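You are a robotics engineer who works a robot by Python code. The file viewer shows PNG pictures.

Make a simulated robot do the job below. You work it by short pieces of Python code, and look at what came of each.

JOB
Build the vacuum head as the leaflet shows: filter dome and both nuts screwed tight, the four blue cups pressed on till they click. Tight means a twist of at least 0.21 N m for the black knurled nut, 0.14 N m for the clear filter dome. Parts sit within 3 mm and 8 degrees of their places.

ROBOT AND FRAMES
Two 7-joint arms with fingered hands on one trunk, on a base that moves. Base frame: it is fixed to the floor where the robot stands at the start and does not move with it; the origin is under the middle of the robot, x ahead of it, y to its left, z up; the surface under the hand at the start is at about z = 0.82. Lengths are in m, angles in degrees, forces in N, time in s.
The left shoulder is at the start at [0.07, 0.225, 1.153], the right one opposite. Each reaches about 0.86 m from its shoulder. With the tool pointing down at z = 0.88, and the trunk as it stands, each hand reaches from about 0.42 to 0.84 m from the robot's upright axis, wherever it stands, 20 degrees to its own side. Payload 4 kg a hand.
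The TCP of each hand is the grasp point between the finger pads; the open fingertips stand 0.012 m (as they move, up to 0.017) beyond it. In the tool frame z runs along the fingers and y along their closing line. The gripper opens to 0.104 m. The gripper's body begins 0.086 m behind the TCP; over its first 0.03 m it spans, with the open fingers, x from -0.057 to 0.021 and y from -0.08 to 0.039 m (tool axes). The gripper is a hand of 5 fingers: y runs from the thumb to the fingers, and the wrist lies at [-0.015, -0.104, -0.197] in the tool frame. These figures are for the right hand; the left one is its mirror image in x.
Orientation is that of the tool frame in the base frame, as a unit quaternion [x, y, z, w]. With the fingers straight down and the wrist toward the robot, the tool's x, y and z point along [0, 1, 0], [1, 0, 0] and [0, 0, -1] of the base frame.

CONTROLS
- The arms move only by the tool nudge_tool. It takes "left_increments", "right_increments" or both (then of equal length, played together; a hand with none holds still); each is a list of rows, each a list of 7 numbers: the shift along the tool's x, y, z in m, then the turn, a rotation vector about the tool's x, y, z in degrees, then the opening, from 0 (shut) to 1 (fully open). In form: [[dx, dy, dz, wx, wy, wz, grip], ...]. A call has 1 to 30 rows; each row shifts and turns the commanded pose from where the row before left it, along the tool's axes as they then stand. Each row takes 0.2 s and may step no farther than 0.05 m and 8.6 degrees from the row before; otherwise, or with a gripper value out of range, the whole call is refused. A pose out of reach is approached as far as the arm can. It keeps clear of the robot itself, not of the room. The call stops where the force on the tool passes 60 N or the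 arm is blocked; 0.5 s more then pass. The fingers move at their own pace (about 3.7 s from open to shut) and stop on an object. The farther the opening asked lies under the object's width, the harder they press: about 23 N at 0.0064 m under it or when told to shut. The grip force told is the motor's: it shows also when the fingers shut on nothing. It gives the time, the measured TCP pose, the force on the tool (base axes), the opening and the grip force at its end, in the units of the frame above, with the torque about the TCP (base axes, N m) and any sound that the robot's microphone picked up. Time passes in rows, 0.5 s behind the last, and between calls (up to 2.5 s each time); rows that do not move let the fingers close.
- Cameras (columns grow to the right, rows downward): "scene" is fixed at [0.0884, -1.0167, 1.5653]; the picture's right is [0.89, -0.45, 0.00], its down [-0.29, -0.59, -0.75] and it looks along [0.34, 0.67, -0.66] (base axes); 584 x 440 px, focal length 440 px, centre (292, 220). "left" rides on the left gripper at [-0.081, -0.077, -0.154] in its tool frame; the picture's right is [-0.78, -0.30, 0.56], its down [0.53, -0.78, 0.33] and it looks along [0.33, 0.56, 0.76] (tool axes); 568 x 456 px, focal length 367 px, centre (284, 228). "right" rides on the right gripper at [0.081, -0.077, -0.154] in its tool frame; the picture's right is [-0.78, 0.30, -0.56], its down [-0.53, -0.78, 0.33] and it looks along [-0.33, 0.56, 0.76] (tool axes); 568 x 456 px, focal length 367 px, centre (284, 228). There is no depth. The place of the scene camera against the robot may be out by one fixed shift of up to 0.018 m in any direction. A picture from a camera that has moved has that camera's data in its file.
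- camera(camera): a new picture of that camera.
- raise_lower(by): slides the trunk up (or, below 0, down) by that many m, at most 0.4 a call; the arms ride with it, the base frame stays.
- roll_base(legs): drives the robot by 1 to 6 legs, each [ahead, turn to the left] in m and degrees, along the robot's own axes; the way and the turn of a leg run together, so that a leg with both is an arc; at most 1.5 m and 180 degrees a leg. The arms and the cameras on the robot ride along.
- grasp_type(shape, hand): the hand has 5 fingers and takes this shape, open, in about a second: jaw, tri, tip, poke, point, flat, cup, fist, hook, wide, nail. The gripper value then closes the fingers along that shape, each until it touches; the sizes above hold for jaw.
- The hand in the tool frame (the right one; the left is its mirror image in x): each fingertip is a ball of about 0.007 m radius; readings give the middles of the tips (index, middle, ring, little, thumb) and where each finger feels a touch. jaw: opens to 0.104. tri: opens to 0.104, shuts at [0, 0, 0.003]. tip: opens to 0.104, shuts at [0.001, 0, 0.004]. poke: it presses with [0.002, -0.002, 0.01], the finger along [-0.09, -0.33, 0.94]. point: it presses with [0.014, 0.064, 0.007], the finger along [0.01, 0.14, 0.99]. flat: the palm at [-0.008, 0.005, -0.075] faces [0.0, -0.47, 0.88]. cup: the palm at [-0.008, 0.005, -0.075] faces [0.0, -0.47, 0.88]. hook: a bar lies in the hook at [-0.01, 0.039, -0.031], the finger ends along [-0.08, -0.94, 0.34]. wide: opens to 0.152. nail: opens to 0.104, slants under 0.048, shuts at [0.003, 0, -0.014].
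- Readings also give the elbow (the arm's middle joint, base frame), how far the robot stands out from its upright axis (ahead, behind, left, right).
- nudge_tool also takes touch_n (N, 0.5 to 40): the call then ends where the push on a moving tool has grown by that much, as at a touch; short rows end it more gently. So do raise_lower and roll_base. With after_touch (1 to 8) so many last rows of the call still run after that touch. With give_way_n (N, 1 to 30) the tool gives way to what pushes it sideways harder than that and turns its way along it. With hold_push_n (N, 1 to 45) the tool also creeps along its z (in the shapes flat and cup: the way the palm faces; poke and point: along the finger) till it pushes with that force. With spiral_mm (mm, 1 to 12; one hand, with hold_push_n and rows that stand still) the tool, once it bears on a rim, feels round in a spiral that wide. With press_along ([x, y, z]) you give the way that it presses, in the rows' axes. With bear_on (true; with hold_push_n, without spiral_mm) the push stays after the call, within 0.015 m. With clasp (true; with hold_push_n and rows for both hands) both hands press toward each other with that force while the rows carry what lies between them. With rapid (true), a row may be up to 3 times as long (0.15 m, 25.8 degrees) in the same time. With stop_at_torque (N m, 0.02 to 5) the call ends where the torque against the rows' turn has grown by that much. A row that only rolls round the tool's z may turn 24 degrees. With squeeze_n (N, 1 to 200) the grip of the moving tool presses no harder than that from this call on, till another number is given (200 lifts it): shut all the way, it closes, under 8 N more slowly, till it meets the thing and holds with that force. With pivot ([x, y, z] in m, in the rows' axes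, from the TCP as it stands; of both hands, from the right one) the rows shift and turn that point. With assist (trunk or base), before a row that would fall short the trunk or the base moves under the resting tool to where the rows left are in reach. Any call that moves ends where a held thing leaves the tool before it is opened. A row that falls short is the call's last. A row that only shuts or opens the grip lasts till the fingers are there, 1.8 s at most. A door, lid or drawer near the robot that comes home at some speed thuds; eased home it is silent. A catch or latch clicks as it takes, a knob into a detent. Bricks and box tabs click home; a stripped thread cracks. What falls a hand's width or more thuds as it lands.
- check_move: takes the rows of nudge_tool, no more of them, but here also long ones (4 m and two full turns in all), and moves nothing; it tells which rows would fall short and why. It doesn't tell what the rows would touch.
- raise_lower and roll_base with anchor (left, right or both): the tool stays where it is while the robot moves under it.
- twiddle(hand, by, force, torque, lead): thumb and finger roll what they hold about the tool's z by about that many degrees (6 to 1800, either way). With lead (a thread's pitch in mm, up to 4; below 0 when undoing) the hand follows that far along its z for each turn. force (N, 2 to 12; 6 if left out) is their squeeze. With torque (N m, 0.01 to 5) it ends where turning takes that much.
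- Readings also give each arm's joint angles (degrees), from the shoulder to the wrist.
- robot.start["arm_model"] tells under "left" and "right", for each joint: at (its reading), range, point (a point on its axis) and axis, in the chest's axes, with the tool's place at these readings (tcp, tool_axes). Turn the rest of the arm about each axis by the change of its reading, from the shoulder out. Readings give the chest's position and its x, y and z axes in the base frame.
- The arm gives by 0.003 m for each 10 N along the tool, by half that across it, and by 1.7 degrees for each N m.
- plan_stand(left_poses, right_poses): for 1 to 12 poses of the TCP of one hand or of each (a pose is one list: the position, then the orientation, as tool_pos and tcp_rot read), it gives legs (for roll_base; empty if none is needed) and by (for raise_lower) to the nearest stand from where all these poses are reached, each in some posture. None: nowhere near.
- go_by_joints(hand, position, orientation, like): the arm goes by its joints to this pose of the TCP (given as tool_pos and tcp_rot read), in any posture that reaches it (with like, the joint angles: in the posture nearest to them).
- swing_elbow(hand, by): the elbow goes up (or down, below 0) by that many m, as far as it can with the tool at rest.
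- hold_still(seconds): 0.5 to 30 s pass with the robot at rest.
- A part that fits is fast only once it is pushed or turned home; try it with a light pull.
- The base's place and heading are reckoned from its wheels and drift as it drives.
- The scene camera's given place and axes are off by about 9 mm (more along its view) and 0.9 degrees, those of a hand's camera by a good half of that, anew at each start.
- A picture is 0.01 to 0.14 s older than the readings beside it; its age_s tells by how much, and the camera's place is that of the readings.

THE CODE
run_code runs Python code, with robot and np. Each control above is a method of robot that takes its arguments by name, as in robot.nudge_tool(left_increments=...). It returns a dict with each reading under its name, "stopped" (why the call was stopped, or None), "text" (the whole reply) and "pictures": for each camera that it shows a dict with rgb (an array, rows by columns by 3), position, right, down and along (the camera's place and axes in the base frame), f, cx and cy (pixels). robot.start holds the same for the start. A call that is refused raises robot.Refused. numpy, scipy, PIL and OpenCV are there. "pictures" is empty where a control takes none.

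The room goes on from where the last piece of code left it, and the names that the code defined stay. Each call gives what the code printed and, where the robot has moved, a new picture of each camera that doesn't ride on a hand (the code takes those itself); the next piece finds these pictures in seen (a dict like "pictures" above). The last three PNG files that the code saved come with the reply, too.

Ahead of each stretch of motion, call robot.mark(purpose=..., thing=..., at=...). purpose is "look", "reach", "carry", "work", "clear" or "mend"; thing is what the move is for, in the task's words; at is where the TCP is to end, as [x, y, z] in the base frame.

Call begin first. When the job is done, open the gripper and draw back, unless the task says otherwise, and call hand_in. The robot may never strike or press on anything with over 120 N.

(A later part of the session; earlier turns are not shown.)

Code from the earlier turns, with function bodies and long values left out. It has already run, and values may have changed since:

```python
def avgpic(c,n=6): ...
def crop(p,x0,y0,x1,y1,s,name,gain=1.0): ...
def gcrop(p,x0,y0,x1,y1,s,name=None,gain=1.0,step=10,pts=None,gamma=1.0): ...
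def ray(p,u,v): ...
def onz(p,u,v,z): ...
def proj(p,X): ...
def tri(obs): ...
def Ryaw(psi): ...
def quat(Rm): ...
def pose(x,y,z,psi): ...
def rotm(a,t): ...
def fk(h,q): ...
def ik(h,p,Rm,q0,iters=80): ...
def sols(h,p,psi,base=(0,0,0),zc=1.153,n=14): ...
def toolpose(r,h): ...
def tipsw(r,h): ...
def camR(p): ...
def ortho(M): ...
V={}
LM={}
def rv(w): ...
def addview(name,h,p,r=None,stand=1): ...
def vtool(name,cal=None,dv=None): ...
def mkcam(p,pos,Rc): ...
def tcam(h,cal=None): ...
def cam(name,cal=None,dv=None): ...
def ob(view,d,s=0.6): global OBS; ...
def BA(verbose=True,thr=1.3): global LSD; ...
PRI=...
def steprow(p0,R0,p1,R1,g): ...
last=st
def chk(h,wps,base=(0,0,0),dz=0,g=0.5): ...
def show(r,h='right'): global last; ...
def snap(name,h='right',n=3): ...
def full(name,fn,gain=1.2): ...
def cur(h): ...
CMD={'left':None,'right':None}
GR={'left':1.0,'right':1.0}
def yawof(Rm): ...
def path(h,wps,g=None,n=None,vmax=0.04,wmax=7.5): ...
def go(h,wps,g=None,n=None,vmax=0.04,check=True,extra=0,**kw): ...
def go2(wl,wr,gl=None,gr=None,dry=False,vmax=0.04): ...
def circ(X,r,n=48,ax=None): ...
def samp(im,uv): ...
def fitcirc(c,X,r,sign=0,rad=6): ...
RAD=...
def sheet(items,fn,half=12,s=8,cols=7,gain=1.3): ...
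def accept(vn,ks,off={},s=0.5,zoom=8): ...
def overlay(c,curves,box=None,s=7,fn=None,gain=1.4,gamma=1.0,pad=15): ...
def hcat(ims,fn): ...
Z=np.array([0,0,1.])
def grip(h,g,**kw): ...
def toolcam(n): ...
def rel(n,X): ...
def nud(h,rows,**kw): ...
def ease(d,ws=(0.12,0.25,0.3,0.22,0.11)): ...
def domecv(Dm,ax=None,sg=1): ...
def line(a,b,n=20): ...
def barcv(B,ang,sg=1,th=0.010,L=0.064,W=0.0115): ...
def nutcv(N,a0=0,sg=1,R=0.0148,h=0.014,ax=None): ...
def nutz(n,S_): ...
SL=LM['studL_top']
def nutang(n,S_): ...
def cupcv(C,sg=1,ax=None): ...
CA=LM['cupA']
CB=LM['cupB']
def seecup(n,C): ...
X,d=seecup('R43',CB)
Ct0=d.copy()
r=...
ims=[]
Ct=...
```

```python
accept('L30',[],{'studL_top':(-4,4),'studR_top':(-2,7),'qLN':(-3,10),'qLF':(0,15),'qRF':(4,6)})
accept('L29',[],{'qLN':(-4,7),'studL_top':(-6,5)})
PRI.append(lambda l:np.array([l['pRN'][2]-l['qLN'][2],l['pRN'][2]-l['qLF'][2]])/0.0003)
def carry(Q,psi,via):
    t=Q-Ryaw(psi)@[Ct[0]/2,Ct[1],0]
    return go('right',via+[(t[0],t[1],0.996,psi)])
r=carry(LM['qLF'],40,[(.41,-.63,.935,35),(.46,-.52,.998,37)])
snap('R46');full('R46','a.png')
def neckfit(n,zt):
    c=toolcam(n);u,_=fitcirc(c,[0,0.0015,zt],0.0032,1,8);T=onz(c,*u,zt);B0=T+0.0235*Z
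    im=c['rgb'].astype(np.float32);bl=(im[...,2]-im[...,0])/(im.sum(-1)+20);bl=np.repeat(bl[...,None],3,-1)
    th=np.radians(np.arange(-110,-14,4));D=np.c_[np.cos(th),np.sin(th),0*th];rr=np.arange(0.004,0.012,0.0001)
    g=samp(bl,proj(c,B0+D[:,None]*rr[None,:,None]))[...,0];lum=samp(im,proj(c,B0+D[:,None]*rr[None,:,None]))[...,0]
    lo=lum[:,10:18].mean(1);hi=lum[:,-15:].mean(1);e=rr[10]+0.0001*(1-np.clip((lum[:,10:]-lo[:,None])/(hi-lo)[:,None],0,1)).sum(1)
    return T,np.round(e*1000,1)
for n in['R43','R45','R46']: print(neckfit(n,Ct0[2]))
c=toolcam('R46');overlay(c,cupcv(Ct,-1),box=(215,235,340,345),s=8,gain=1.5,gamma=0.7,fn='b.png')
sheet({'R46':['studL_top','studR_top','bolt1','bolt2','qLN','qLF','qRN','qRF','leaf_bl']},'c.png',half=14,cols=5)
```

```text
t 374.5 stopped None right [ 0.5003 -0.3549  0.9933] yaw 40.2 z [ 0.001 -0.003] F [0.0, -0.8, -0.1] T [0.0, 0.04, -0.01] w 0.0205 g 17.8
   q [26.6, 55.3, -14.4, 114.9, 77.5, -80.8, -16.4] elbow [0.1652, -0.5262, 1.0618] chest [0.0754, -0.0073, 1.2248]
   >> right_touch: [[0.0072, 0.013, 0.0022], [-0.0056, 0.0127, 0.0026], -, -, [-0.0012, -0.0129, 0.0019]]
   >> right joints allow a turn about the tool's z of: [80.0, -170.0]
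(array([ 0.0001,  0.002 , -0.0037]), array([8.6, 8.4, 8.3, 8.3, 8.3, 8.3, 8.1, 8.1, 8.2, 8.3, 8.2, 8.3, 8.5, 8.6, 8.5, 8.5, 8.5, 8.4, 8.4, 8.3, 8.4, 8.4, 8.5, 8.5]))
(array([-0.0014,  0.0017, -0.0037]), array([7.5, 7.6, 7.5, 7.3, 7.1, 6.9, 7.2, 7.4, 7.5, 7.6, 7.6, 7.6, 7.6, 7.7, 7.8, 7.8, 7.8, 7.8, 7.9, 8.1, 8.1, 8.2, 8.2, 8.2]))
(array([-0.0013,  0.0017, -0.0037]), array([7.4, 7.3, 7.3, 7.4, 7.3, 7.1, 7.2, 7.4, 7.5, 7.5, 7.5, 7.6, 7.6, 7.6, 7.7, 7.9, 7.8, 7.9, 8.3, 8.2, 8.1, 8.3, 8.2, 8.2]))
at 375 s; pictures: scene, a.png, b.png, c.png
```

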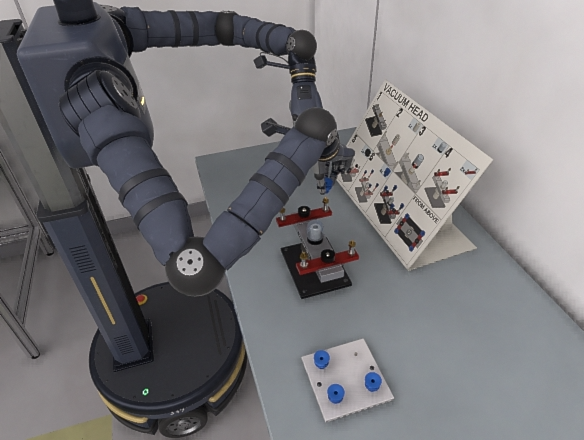

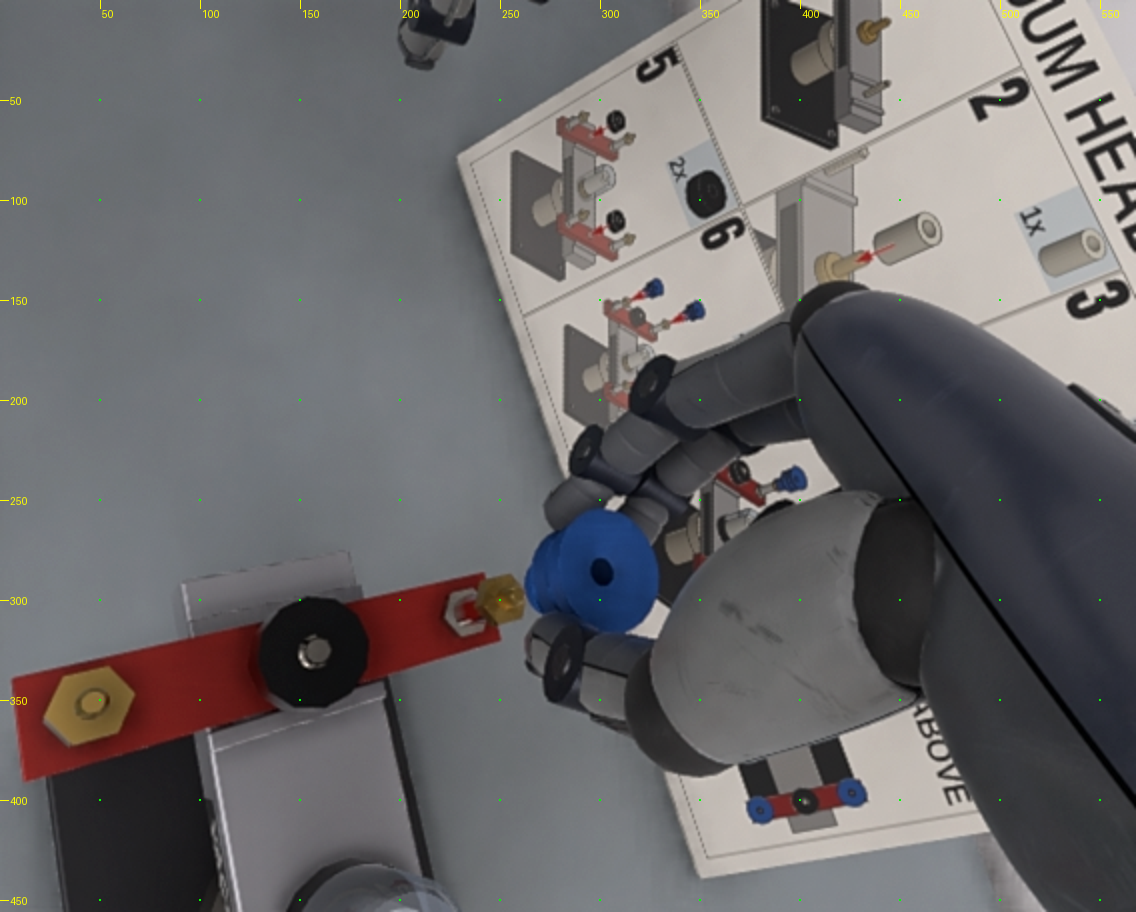

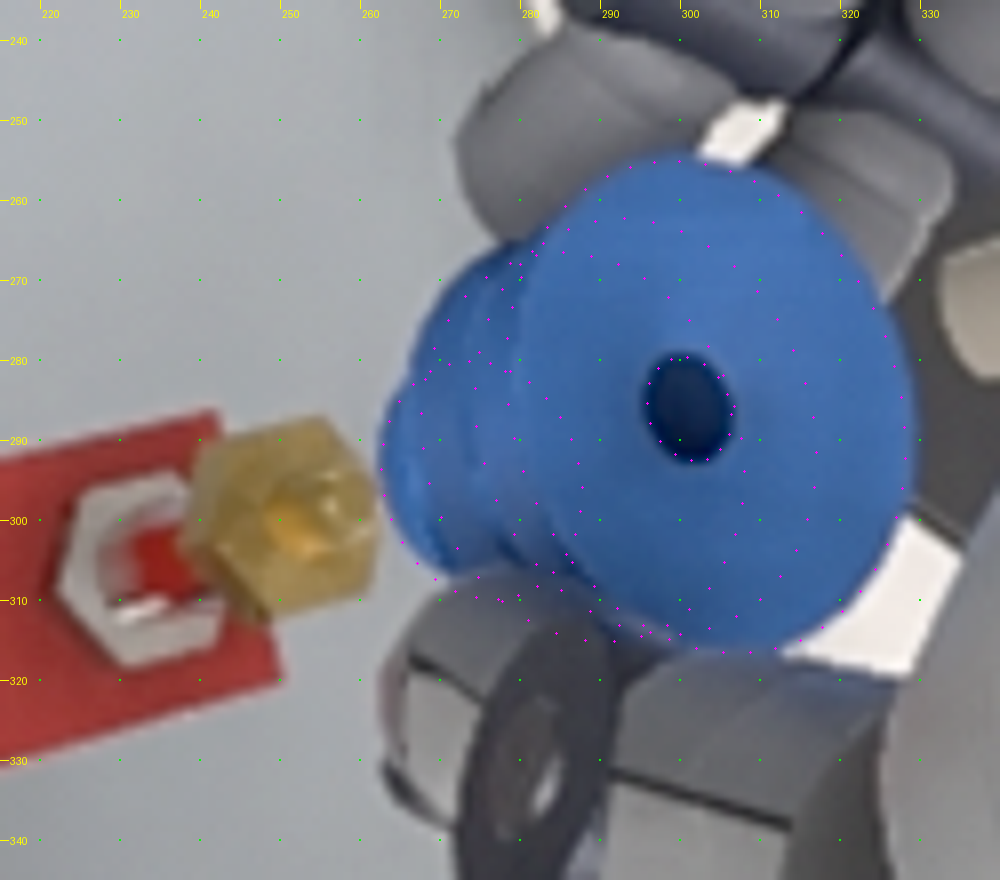

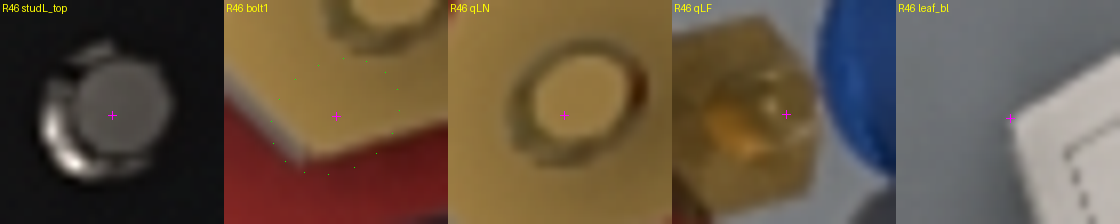

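```python
accept('R46',[],{'studL_top':(11,-10),'qLN':(16,-16),'qLF':(3,-9)});accept('R46',[],{'leaf_bl':(1,1)},s=1.0)
BA(['studL_top','qLN','qLF','qRN','qRF'])
Cb=np.array([-0.0008,0.0022,0.0198])
def lower(n,Q,Cb):
    d=rel(n,Q);e=d-Cb;print('barb',d,'move',e);assert np.linalg.norm(e[:2])<0.005
    return nud('right',[[e[0]/3,e[1]/3,(e[2]-0.0025)/3]]*3+[[0,0,0.0009]]*14,touch_n=2.5)
r=lower('R46',LM['qLF'],Cb)
def cupview(n,Q,fn):
    snap(n);snap(n+'l','left');t,Rm=vtool(n);print(t,'barb',rel(n,Q),neckfit(n,Ct0[2])[0])
    X=Q+(0.0235-0.008)*Z
    hcat([overlay(toolcam(n),cupcv(Ct,-1),box=(225,240,340,335),s=6,gain=1.5,gamma=0.7),overlay(cam(n+'l'),cupcv(X),s=8,gain=1.5,gamma=0.7,pad=16)],fn)
cupview('R47',LM['qLF'],'a.png')
```

```text
cost 148.3 n 372
scene [  2.7 -11.7   9.2  14.1  19.7  -5.1] +- [2.3 2.  2.6 2.6 2.7 1.5]
right [-0.2  0.1  7.8 12.4 -0.8  0.3] +- [0.3 0.3 0.4 0.9 1.  0.9]
left [-0.6  3.5 -0.3  4.9  3.1  1.4] +- [0.4 0.4 0.5 1.  1.2 1.2]
stand0 [-0.5 -0.   5.3] +- [0.6 0.7 1.2]
  res S leaf_br [-1.7 -0.4]
  res R21 leaf_br [-1.8  1.8]
studL_top [ 0.4508 -0.3456  0.9375] [0.2 0.2 0.4]
qLN [ 0.4    -0.3366  0.9576] [0.3 0.3 0.5]
qLF [ 0.502  -0.3542  0.9574] [0.4 0.4 0.5]
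qRN [ 0.3758 -0.4858  0.9575] [0.4 0.5 0.5]
qRF [ 0.4784 -0.5017  0.9575] [0.4 0.5 0.5]
barb [-0.0006  0.0027  0.0369] move [0.0002 0.0005 0.0171]
t 378.5 stopped stopped in row 17 (right hand): the force on the tool changed by as much as was asked; the commanded pose now lies on the row's line, as far along as the tool got right [ 0.5015 -0.3531  0.9676] yaw 40.2 z [-0.002 -0.004] F [1.8, 1.1, 0.1] T [-0.05, 0.05, -0.02] w 0.0205 g 17.8
   q [23.5, 54.7, -15.1, 114.0, 75.5, -77.8, -18.3] elbow [0.1539, -0.5187, 1.0529] chest [0.0756, -0.0068, 1.2247]
   >> right_touch: [[0.0064, 0.0131, 0.0032], [-0.0058, 0.0132, 0.0032], -, -, [0.0004, -0.0132, 0.002]]
   >> right joints allow a turn about the tool's z of: [160.0, -170.0]
   >> heard: snap
   >> stopped in row 17 (right hand): the force on the tool changed by as much as was asked; the commanded pose now lies on the row's line, as far along as the tool got
[ 0.5009 -0.3542  0.9683] barb [-0.0007  0.0009  0.0109] [-0.0011  0.0021 -0.0037]
at 379 s; pictures: scene, a.png
```

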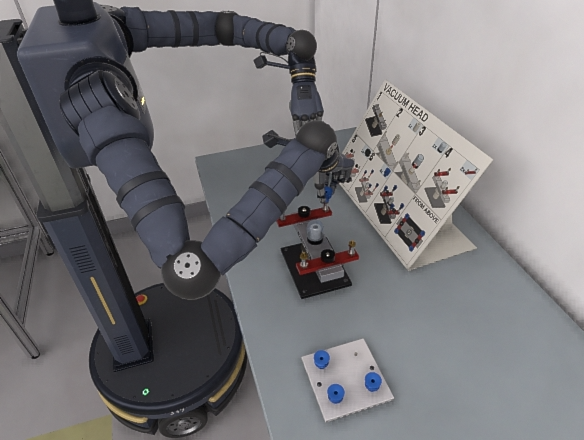

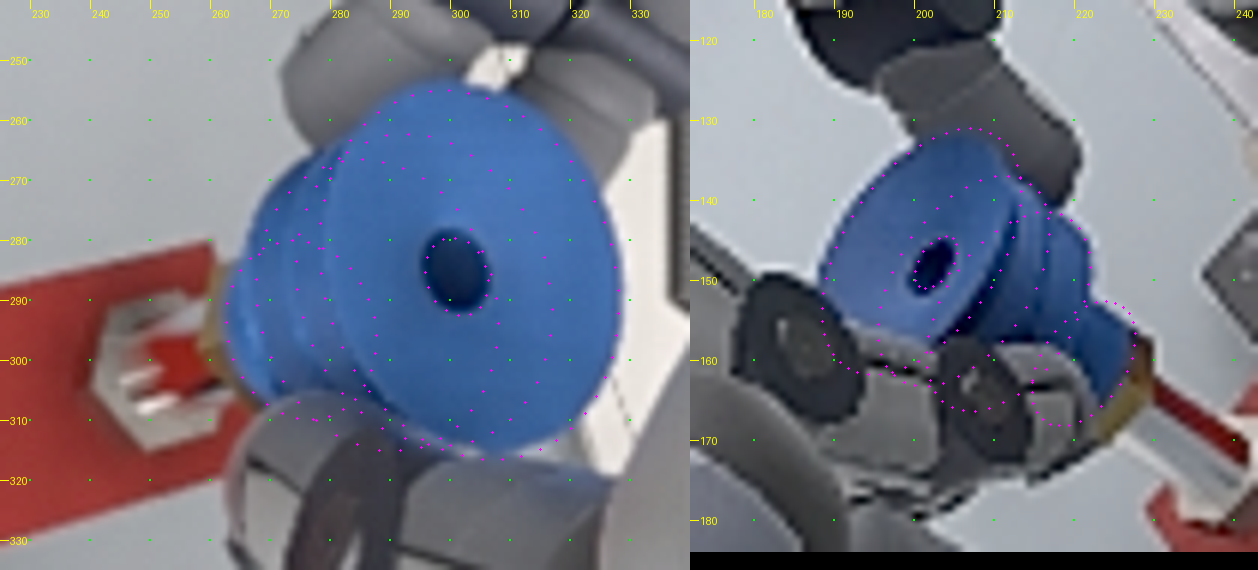

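```python
Q=LM['qLF']
robot.mark(purpose='work',thing='first blue cup',at=[float(Q[0]),float(Q[1]),0.968])
r=nud('right',[[0,0,0.001]]*2+[[0,0,0]]*2)
r=nud('right',[[0,0,-0.001]]*3+[[0,0,0]]*3)
cupview('R48',Q,'a.png')
```

```text
t 379.4 stopped None right [ 0.5016 -0.3531  0.9674] yaw 40.2 z [ 0.001 -0.003] F [0.8, 0.5, 2.2] T [-0.02, 0.07, 0.01] w 0.0205 g 17.9
   q [23.5, 54.6, -15.2, 113.9, 75.4, -77.7, -18.3] elbow [0.155, -0.519, 1.0546] chest [0.0752, -0.0068, 1.2248]
   >> left_mean force: [-0.03, 0.27, 0.09]
   >> right_mean force: [0.73, 0.81, 2.3]
   >> right_touch: [[0.0072, 0.0132, 0.0026], [-0.0055, 0.0133, 0.0029], -, -, [0.0, -0.0129, 0.0016]]
   >> right joints allow a turn about the tool's z of: [160.0, -170.0]
t 380.7 stopped None right [ 0.5016 -0.353   0.9679] yaw 40.3 z [-0.002 -0.004] F [0.0, 0.7, -3.3] T [-0.02, 0.02, 0.01] w 0.0203 g 18.0
   q [23.7, 54.6, -15.3, 114.0, 75.5, -77.9, -18.3] elbow [0.1527, -0.5185, 1.0534] chest [0.0755, -0.0072, 1.2247]
   >> left_mean force: [-0.32, -0.03, -0.37]
   >> right_mean force: [-0.06, 0.72, -2.22]
   >> right_touch: [[0.0069, 0.0124, 0.0038], [-0.006, 0.0133, 0.0027], -, -, [0.0, -0.0135, 0.0019]]
   >> right joints allow a turn about the tool's z of: [160.0, -170.0]
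[ 0.5009 -0.3541  0.9686] barb [-0.0007  0.0008  0.0112] [-0.001   0.0019 -0.0037]
at 381 s; pictures: scene, a.png
```

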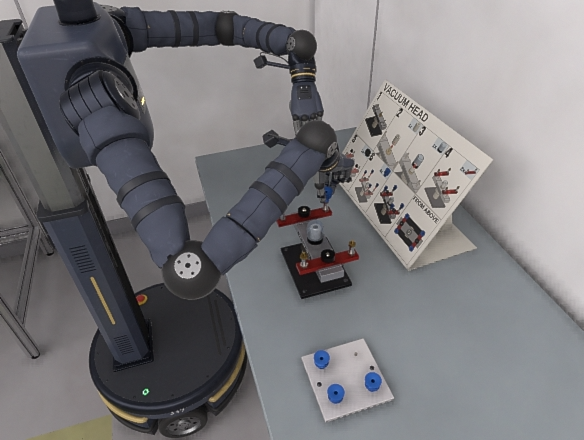

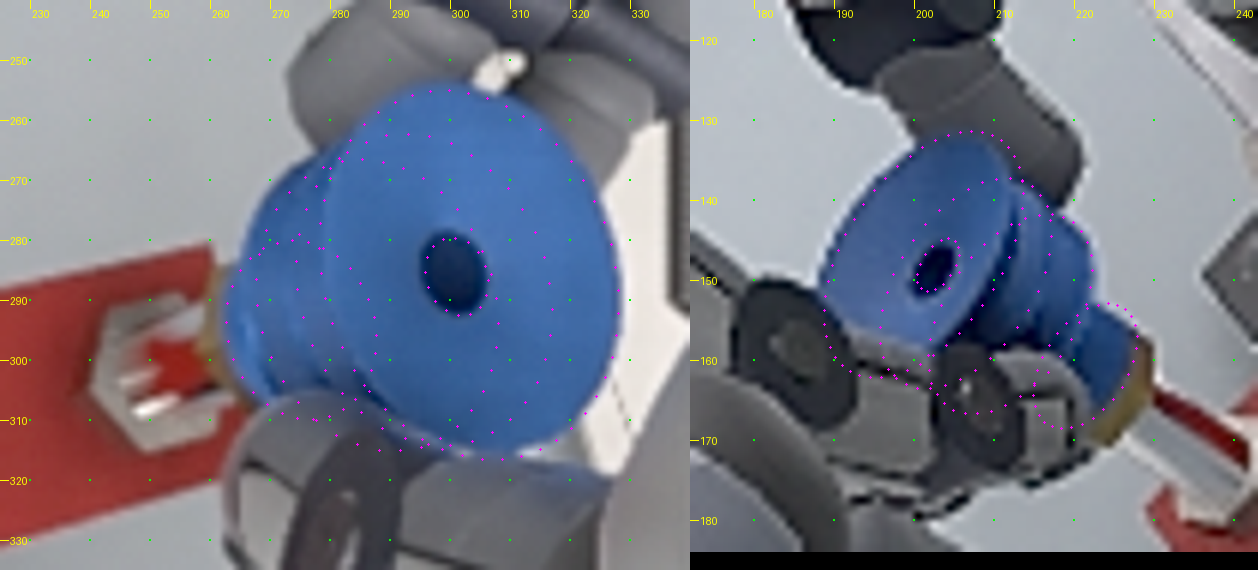

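```python
def release(Q,name):
    robot.mark(purpose='clear',thing=name,at=[float(Q[0]),float(Q[1]),1.0])
    CMD['right']=None;p,Rm=cur('right')
    rows=[[0,0,0.0007,0,0,0,0.45],[0,0,0,0,0,0,0.45]]+[[0,0,-v,0,0,0,0.45] for v in(0.006,0.013,0.014)]
    return rows,(p-Rm[:,2]*0.033,Rm)
def nextcup(Q,name,name2,C,via,psi=35):
    rows,e=release(Q,name);r=robot.nudge_tool(right_increments=rows);show(r);GR['right']=0.45
    assert not r['stopped']
    robot.mark(purpose='reach',thing=name2,at=[float(C[0]),float(C[1]),0.847])
    return go('right',via+[(C[0]-0.0012,C[1]-0.0009,0.882,psi)])
def downcup(n,C):
    snap(n);X,d=seecup(n,C);assert np.linalg.norm(d[:2])<0.006
    r=nud('right',[w+[0,0,0,0.42] for w in ease([d[0],d[1]-0.0015,d[2]+0.0043],(0.18,0.34,0.32,0.16))])
    snap(n+'b');X,d=seecup(n+'b',C);print(V[n+'b']['t'])
    overlay(cam(n+'b'),cupcv(X),box=(220,205,365,385),s=4,gain=1.5,gamma=0.8,fn='a.png');return d
r=nextcup(Q,'first blue cup','second blue cup',CA,[(.42,-.49,.998,37),(.345,-.61,.94,35)])
Ct0=downcup('R49',CA)
```

```text
t 383.2 stopped None right [ 0.5017 -0.3538  1.0024] yaw 40.2 z [ 0.001 -0.003] F [-0.4, 0.8, -1.0] T [-0.01, -0.01, 0.06] w 0.0463 g 0.1
   q [28.4, 55.3, -14.8, 114.7, 78.0, -81.7, -15.9] elbow [0.1677, -0.5229, 1.0647] chest [0.0755, -0.0071, 1.2248]
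   >> right joints allow a turn about the tool's z of: [160.0, -170.0]
t 386.0 stopped None right [ 0.3224 -0.6513  0.8849] yaw 35.3 z [-0.001 -0.002] F [-0.2, -0.2, 0.3] T [0.0, 0.02, 0.01] w 0.0464 g 0.1
   q [-17.1, 55.7, 37.8, 78.1, 89.7, -87.8, -74.2] elbow [0.0213, -0.5081, 1.0507] chest [0.0753, -0.0071, 1.2248]
   >> right joints allow a turn about the tool's z of: [300.0, -110.0]
cup [ 0.3258 -0.6495  0.8513] [-0.0002  0.0047  0.0335] blue
t 387.2 stopped None right [ 0.3258 -0.649   0.8454] yaw 35.3 z [-0.001 -0.002] F [0.1, 0.8, 0.0] T [0.0, -0.02, 0.0] w 0.0438 g 0.0
   q [-14.7, 53.5, 33.2, 74.7, 88.0, -84.5, -77.8] elbow [0.0295, -0.5031, 1.0377] chest [0.0753, -0.0072, 1.2248]
   >> right joints allow a turn about the tool's z of: [300.0, -110.0]
cup [ 0.3249 -0.6491  0.8513] [ 0.0001 -0.0001 -0.0058] blue
[ 0.325  -0.6492  0.8455]
at 387 s; pictures: scene, a.png
```

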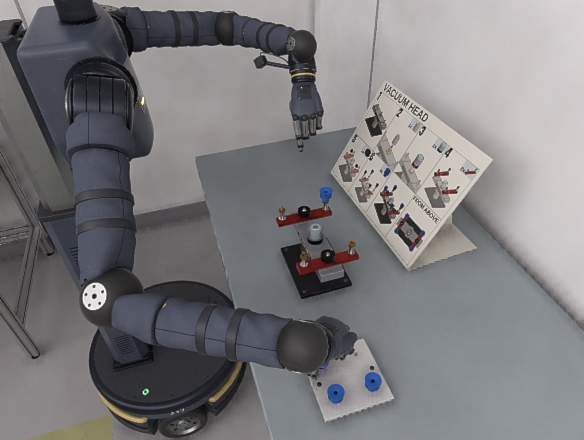

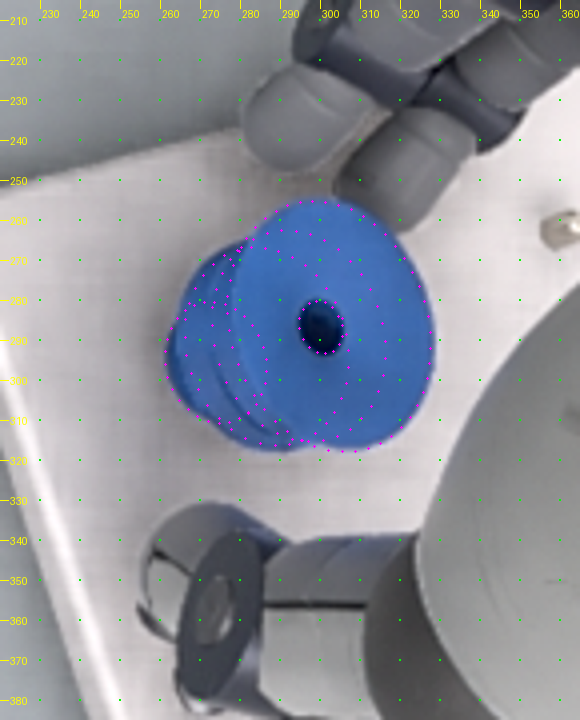

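```python
def pickcup(n,C,d,Q,name):
    global Ct0,Ct
    e=d-np.array([-0.0007,0.0018,-0.0041])
    r=nud('right',[list(e)+[0,0,0,0.37],[0,0,0,0,0,0,0.14]],squeeze_n=18)
    snap(n);z=rel(n,C)[2];print('z',z,'expected',-0.0041);Ct0=np.array([0,0,(z-0.0041)/2]);assert last['right_width']>0.015
    robot.mark(purpose='carry',thing=name,at=[float(Q[0]),float(Q[1]),0.968])
    r=nud('right',[[0,0,-0.003],[0,0,-0.007],[0,0,-0.009],[0,0,-0.007]])
    snap(n+'b');Ct,e=neckfit(n+'b',Ct0[2]);print(Ct,e);assert last['right_width']>0.015 and np.linalg.norm(Ct[:2]-[-0.001,0.0018])<0.003
def hoverview(n,ks):
    snap(n);print(neckfit(n,Ct0[2]))
    overlay(toolcam(n),cupcv(Ct,-1),box=(215,235,340,345),s=7,gain=1.5,gamma=0.7,fn='b.png')
    sheet({n:ks},'c.png',half=14,cols=6)
Q=LM['qLN'];pickcup('R50',CA,Ct0,Q,'second blue cup')
r=carry(Q,55,[(.338,-.615,.94,37),(.38,-.5,.998,47)])
hoverview('R51',['studL_top','studR_top','bolt1','bolt2','qLN','qRN','beam_c2'])
```

```text
t 388.7 stopped None right [ 0.3239 -0.6499  0.8452] yaw 35.2 z [-0.001 -0.002] F [0.5, 0.6, 0.9] T [-0.01, 0.01, -0.01] w 0.0192 g 15.3
   q [-15.2, 53.4, 33.8, 74.8, 88.1, -84.7, -77.9] elbow [0.0241, -0.5017, 1.038] chest [0.0755, -0.0071, 1.2248]
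   >> right_touch: [[0.0055, 0.0122, 0.0043], [-0.0059, 0.0129, 0.0043], -, -, [-0.0006, -0.0136, 0.0016]]
   >> right joints allow a turn about the tool's z of: [300.0, -110.0]
z -0.004982974546494349 expected -0.0041
t 389.9 stopped None right [ 0.3231 -0.6492  0.8729] yaw 35.2 z [-0.    -0.004] F [-0.8, 0.8, -0.1] T [-0.01, 0.0, 0.02] w 0.0198 g 15.9
   q [-17.3, 55.3, 36.1, 77.7, 89.9, -85.9, -75.0] elbow [0.0222, -0.5078, 1.0511] chest [0.0754, -0.0072, 1.225]
   >> right_touch: [[0.0068, 0.0119, 0.0044], [-0.0072, 0.0133, 0.0042], -, -, [-0.0004, -0.0136, 0.0021]]
   >> right joints allow a turn about the tool's z of: [300.0, -110.0]
[-0.0019  0.0017 -0.0045] [7.5 7.3 7.3 7.1 7.  6.9 6.8 7.  7.3 7.4 7.5 7.4 7.4 7.4 7.5 7.5 7.4 7.2 7.2 7.4 7.7 7.8 7.9 7.9]
t 392.6 stopped None right [ 0.3964 -0.3351  0.9978] yaw 54.8 z [ 0.003 -0.005] F [0.8, -0.3, 0.3] T [-0.02, -0.02, -0.01] w 0.0194 g 16.8
   q [1.2, 66.5, 5.4, 129.9, 92.2, -76.7, -27.3] elbow [0.0747, -0.5405, 1.0959] chest [0.0753, -0.0073, 1.2243]
   >> right_touch: [[0.006, 0.0112, 0.0041], [-0.0068, 0.013, 0.0033], -, -, [-0.0017, -0.014, 0.0025]]
   >> right joints allow a turn about the tool's z of: [40.0, -180.0]
(array([-0.0019,  0.0011, -0.0045]), array([7.5, 7.5, 7.4, 7.3, 7.1, 7. , 6.9, 7.3, 7.3, 7. , 7.3, 8.1, 7.9, 7.5, 7.6, 7.8, 7.9, 7.7, 7.9, 7.9, 8.2, 8.1, 7.7, 7.7]))
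at 393 s; pictures: scene, b.png, c.png
```

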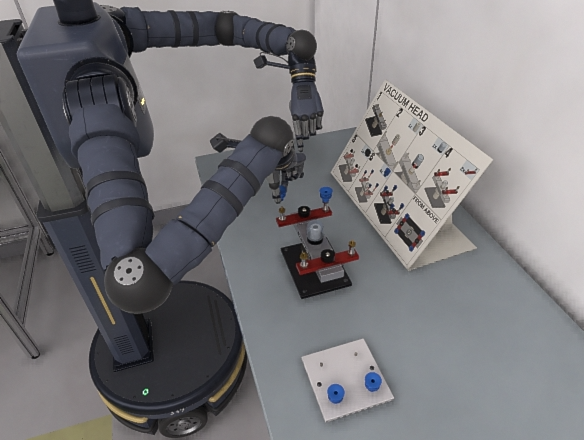

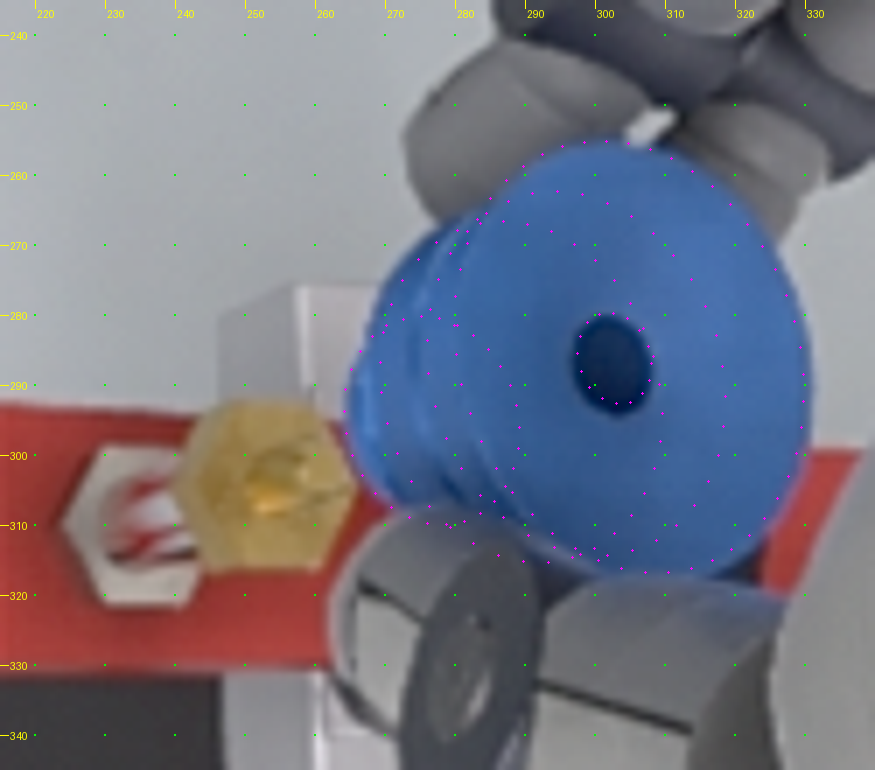

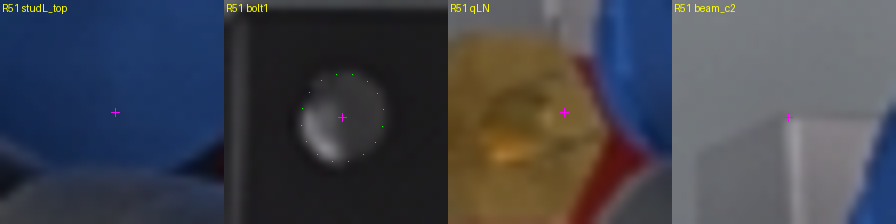

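```python
accept('R51',['bolt1'],{'qLN':(4,0)});accept('R51',[],{'beam_c2':(4,2)},s=1.0)
BA(['qLN']);Q=LM['qLN']
r=lower('R51',Q,np.array([-0.0016,0.0019,0.019]))
cupview('R52',Q,'a.png')
```

```text
cost 148.7 n 378
scene [  2.7 -11.7   9.2  14.1  19.7  -5.2] +- [2.3 2.  2.6 2.6 2.7 1.5]
right [-0.2  0.1  7.8 12.4 -0.8  0.4] +- [0.3 0.3 0.4 0.9 1.  0.9]
left [-0.5  3.5 -0.3  4.9  3.   1.5] +- [0.4 0.4 0.5 1.  1.1 1.2]
stand0 [-0.5 -0.   5.3] +- [0.6 0.7 1.2]
  res S leaf_br [-1.7 -0.4]
  res R21 leaf_br [-1.8  1.8]
qLN [ 0.4001 -0.3366  0.9576] [0.3 0.3 0.4]
barb [-0.0041  0.0025  0.04  ] move [-0.0025  0.0006  0.021 ]
t 394.9 stopped stopped in row 8 (right hand): the force on the tool changed by as much as was asked; the commanded pose now lies on the row's line, as far along as the tool got right [ 0.4005 -0.3381  0.9748] yaw 54.8 z [ 0.003 -0.003] F [-0.7, -0.1, -0.1] T [0.01, 0.01, -0.01] w 0.0194 g 16.8
   q [-0.4, 64.9, 3.4, 128.3, 89.5, -75.0, -29.7] elbow [0.0715, -0.5415, 1.0847] chest [0.0753, -0.0071, 1.2243]
   >> right_touch: [[0.0055, 0.0117, 0.004], [-0.0056, 0.0131, 0.0029], -, -, [-0.0016, -0.0142, 0.0016]]
   >> right joints allow a turn about the tool's z of: [40.0, -180.0]
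   >> stopped in row 8 (right hand): the force on the tool changed by as much as was asked; the commanded pose now lies on the row's line, as far along as the tool got
[ 0.3995 -0.3386  0.9751] barb [0.0007 0.002  0.0174] [-0.0018  0.0011 -0.0045]
at 395 s; pictures: scene, a.png
```

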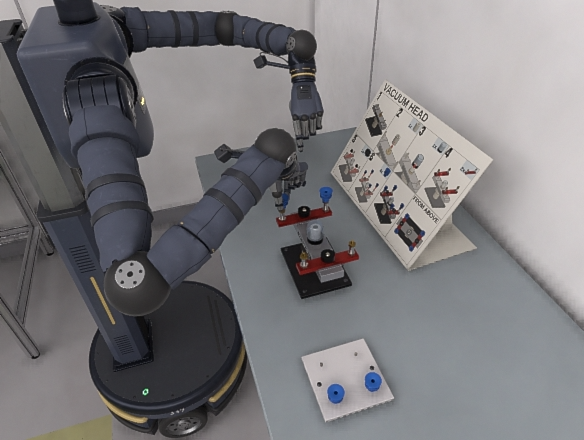

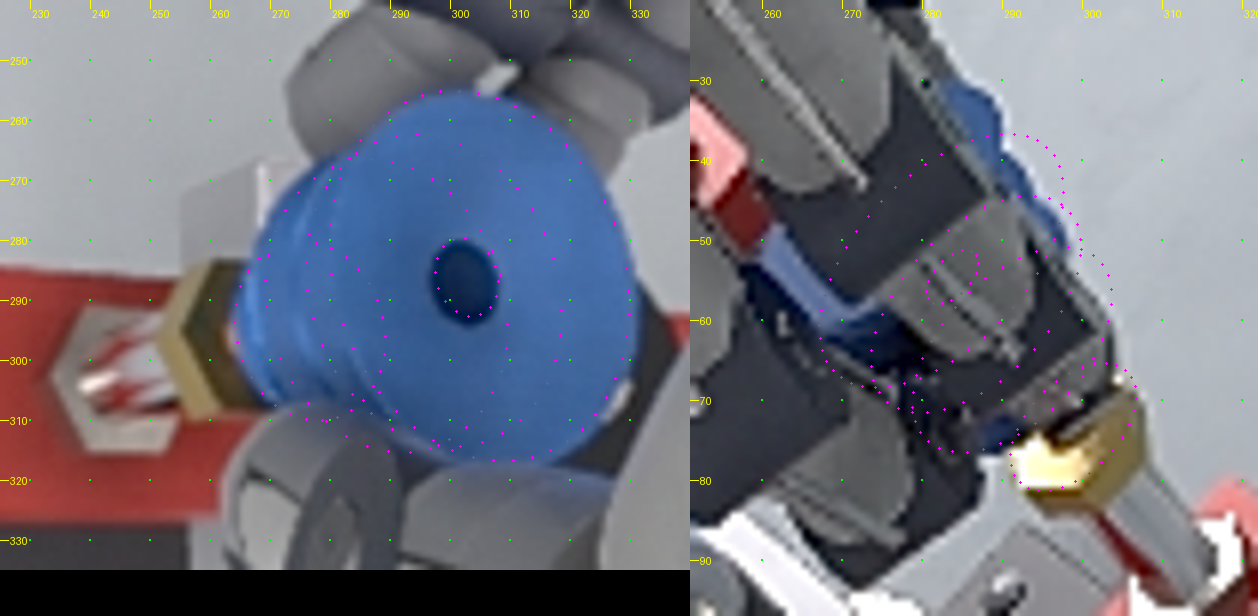

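```python
def relvis(n,Q,ks):
    c=cam(n);ds=[]
    for k in ks:
        u,_=fitcirc(c,LM[k],*RAD[k]);ds.append(onz(c,*u,LM[k][2])-LM[k])
    print(np.array(ds)*1000);return rel(n,Q+np.mean(ds,0))
print(relvis('R52',Q,['bolt1']),relvis('R51',Q,['bolt1']))
def hexcv(Q,a0):
    t=np.radians(a0+np.arange(7)*60);p=np.c_[np.cos(t),np.sin(t),0*t]
    return [Q+line(p[i],p[i+1],7)*R_+dz*Z for i in range(6) for dz,R_ in[(-0.009,0.0075),(-0.014,0.0075),(-0.0335,0.008)]]
hcat([overlay(cam(n),hexcv(Q,-9.5),s=10,gain=1.5,gamma=0.8,pad=8) for n in['R51','R52']],'a.png')
sheet({'R52':['bolt1','beam_c2']},'c.png',half=14,cols=6)
```

```text
[[ 0.0806 -1.1838  0.    ]]
[[ 0.0861 -0.0156  0.    ]]
[-0.      0.0011  0.0174] [-0.0042  0.0025  0.04  ]
at 395 s; pictures: a.png, c.png
```

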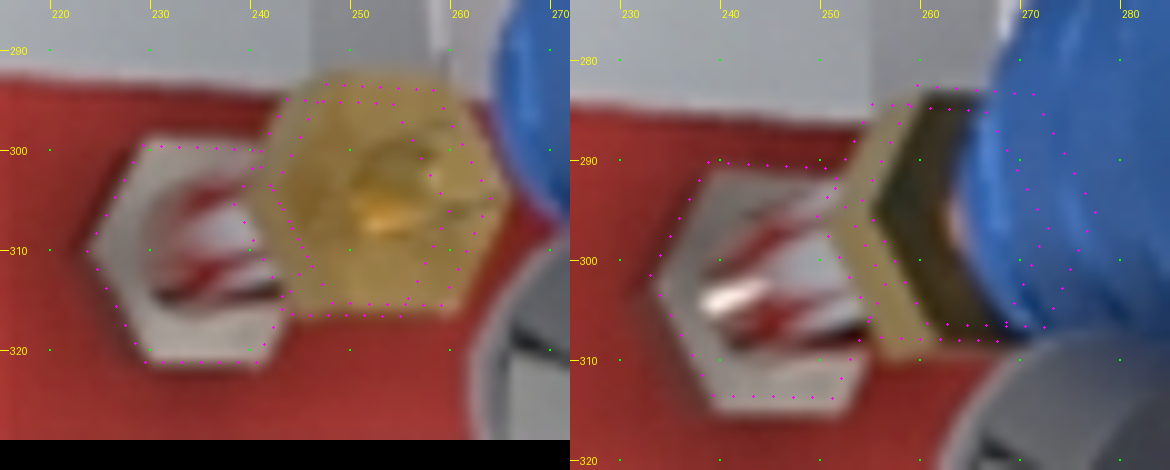

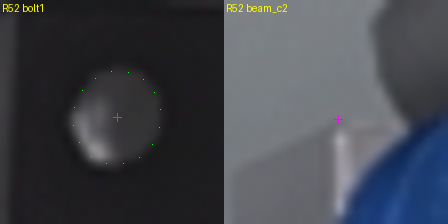

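```python
robot.mark(purpose='work',thing='second blue cup',at=[float(Q[0]),float(Q[1]),0.9675])
r=nud('right',[[0.0008,-0.0002,-0.0002],[0.0008,-0.0001,0]]+[[0,0,0.0009]]*12,touch_n=5)
cupview('R53',Q,'a.png')
```

```text
t 398.5 stopped stopped in row 14 (right hand): the force on the tool changed by as much as was asked; the commanded pose now lies on the row's line, as far along as the tool got right [ 0.3989 -0.336   0.9674] yaw 54.8 z [ 0.003 -0.005] F [-0.2, 0.2, 2.0] T [-0.01, 0.02, -0.01] w 0.0189 g 16.5
   q [-1.6, 64.5, 3.2, 128.3, 88.5, -74.3, -30.3] elbow [0.0705, -0.5398, 1.0807] chest [0.0753, -0.0068, 1.2243]
   >> right_touch: [[0.0057, 0.0119, 0.0045], [-0.0057, 0.0133, 0.0044], -, -, [-0.0008, -0.0135, 0.0014]]
   >> right joints allow a turn about the tool's z of: [40.0, -180.0]
   >> heard: snap
   >> stopped in row 14 (right hand): the force on the tool changed by as much as was asked; the commanded pose now lies on the row's line, as far along as the tool got
[ 0.3982 -0.337   0.9677] barb [-0.0013  0.0014  0.0101] [-0.002   0.0017 -0.0045]
at 398 s; pictures: scene, a.png
```

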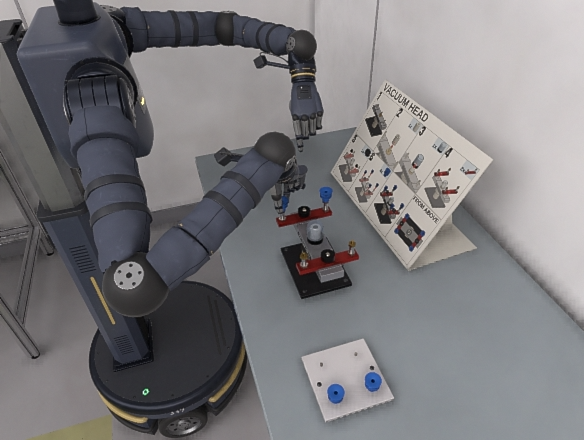

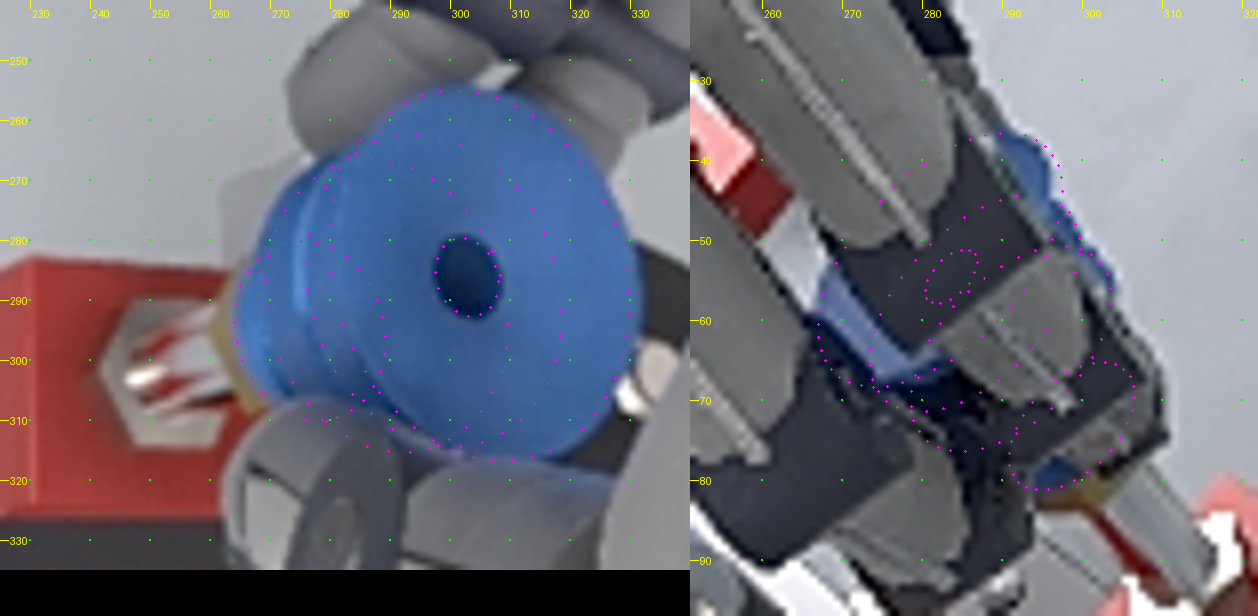

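```python
def pull():
    f=last['right_force'][2];z0=last['right_tool_pos'][2];dz=np.clip(0.0016+f*0.0005,0.0014,0.003)
    r=nud('right',[[0,0,-dz/2]]*2+[[0,0,0]]*3);return r['right_mean force'][2]<-1.2 and 'heard' not in r['text']
if pull():
    CD=LM['cupD'];r=nextcup(Q,'second blue cup','third blue cup',CD,[(.395,-.52,.998,45),(.385,-.685,.94,36)])
    Ct0=downcup('R54',CD)
```

```text
t 400.0 stopped None right [ 0.3985 -0.3368  0.967 ] yaw 55.0 z [-0.003 -0.003] F [-0.8, 1.0, -5.3] T [-0.03, 0.04, 0.01] w 0.0187 g 16.4
   q [-1.3, 64.7, 3.1, 128.3, 88.8, -74.5, -30.2] elbow [0.0726, -0.5366, 1.0826] chest [0.0757, -0.0073, 1.2243]
   >> left_mean force: [-0.1, -0.05, -0.02]
   >> right_mean force: [-0.24, 0.81, -4.61]
   >> right_touch: [[0.0057, 0.013, 0.0039], [-0.0073, 0.0129, 0.0036], -, -, [-0.0015, -0.0126, 0.0019]]
   >> right joints allow a turn about the tool's z of: [40.0, -180.0]
t 402.9 stopped None right [ 0.3986 -0.3364  1.002 ] yaw 54.8 z [-0.001 -0.002] F [0.4, 0.2, -0.1] T [0.0, 0.03, 0.02] w 0.0478 g 0.2
   q [3.6, 66.9, 3.8, 129.2, 92.9, -77.1, -27.0] elbow [0.0798, -0.5438, 1.0996] chest [0.0753, -0.0071, 1.2243]
   >> right joints allow a turn about the tool's z of: [40.0, -180.0]
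t 405.8 stopped None right [ 0.3827 -0.7328  0.882 ] yaw 35.2 z [0.002 0.004] F [0.5, -0.7, 0.4] T [-0.01, 0.0, 0.01] w 0.0478 g 0.0
   q [26.9, 63.5, -0.6, 38.2, 90.7, -88.2, -90.9] elbow [0.139, -0.5437, 1.1011] chest [0.0755, -0.0071, 1.2243]
   >> right joints allow a turn about the tool's z of: [220.0, -10.0]
cup [ 0.3841 -0.7299  0.8513] [0.0016 0.0027 0.0306] blue
t 407.1 stopped None right [ 0.3837 -0.7289  0.8469] yaw 35.3 z [-0.003 -0.001] F [-0.8, -0.6, 0.5] T [-0.01, 0.02, 0.03] w 0.0425 g 0.0
   q [27.5, 60.7, -1.4, 34.4, 89.2, -85.6, -94.5] elbow [0.143, -0.5386, 1.089] chest [0.0754, -0.0072, 1.2243]
   >> right joints allow a turn about the tool's z of: [220.0, -10.0]
cup [ 0.3824 -0.7294  0.8513] [-0.     -0.0004 -0.0052] blue
[ 0.3827 -0.7291  0.8461]
at 407 s; pictures: scene, a.png
```

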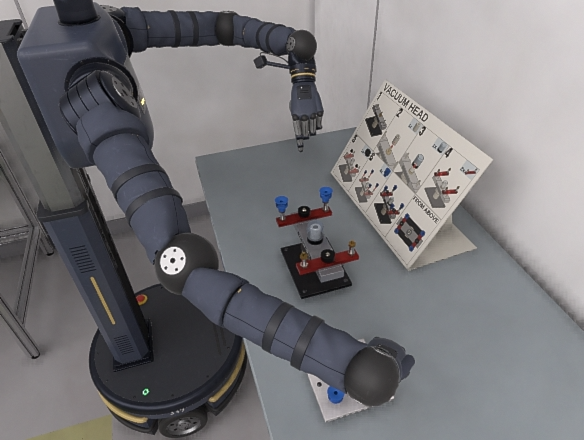

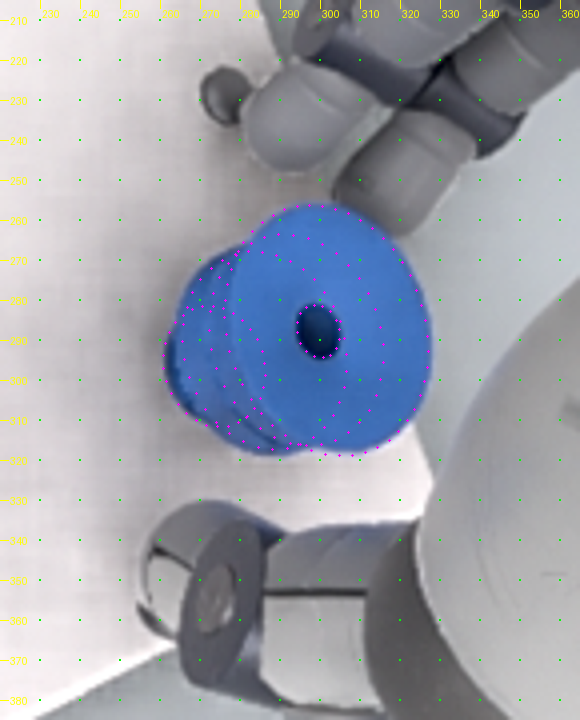

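```python
Q=LM['qRF'];pickcup('R55',CD,Ct0,Q,'third blue cup')
t=Q-Ryaw(35)@[Ct[0]+0.0003,Ct[1],0]
r=go('right',[(.40,-.68,.935,35),(t[0]-.012,t[1]-.03,1.003,35),(t[0],t[1],.992,35)])
hoverview('R56',['studL_top','studR_top','bolt1','bolt2','qRF','qRN','beam_c'])
```

```text
t 408.4 stopped None right [ 0.3807 -0.7314  0.8467] yaw 35.3 z [-0.003 -0.001] F [0.3, -0.3, 0.4] T [-0.02, 0.0, -0.03] w 0.0252 g 12.4
   q [27.1, 60.9, -1.2, 34.4, 89.4, -85.8, -94.7] elbow [0.1461, -0.5406, 1.0885] chest [0.0754, -0.0072, 1.2243]
   >> right_touch: [[0.0049, 0.0152, 0.0032], [-0.0067, 0.0153, 0.0034], -, -, [-0.0012, -0.0105, 0.0008]]
   >> right joints allow a turn about the tool's z of: [220.0, -10.0]
z -0.0051459084238004915 expected -0.0041
t 409.6 stopped None right [ 0.3802 -0.7298  0.8715] yaw 35.3 z [-0.003 -0.001] F [-1.2, 0.8, -0.1] T [0.0, 0.0, 0.03] w 0.0245 g 12.6
   q [24.4, 63.1, 0.8, 39.7, 90.7, -87.2, -90.6] elbow [0.1348, -0.5432, 1.0943] chest [0.0753, -0.0072, 1.2243]
   >> right_touch: [[0.0058, 0.0136, 0.0025], [-0.0065, 0.0154, 0.0026], -, -, [-0.0015, -0.0126, 0.0016]]
   >> right joints allow a turn about the tool's z of: [220.0, -10.0]
[-0.0011  0.0031 -0.0046] [7.2 7.1 7.  7.  7.2 7.5 7.9 8.3 8.4 8.4 8.4 8.4 8.4 8.3 8.4 8.3 8.4 8.3 8.3 8.3 8.3 8.3 8.3 8.3]
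t 411.8 stopped None right [ 0.4766 -0.5021  0.9931] yaw 35.3 z [-0.004 -0.003] F [0.4, -0.4, -0.6] T [0.0, -0.01, 0.01] w 0.0234 g 12.5
   q [14.0, 67.5, -0.2, 98.8, 91.3, -76.9, -35.8] elbow [0.1033, -0.5495, 1.1059] chest [0.0755, -0.0072, 1.2247]
   >> right_touch: [[0.0059, 0.0137, 0.003], [-0.0076, 0.0134, 0.0033], -, -, [-0.0006, -0.012, 0.0021]]
   >> right joints allow a turn about the tool's z of: [110.0, -150.0]
(array([-0.0012,  0.0026, -0.0046]), array([7.2, 7. , 6.9, 6.9, 6.9, 7. , 7.1, 7.6, 7.8, 7.7, 7.8, 7.8, 7.7, 7.8, 7.8, 7.6, 7.7, 7.7, 7.6, 7.8, 7.7, 7.8, 7.9, 8. ]))
at 412 s; pictures: scene, b.png, c.png
```

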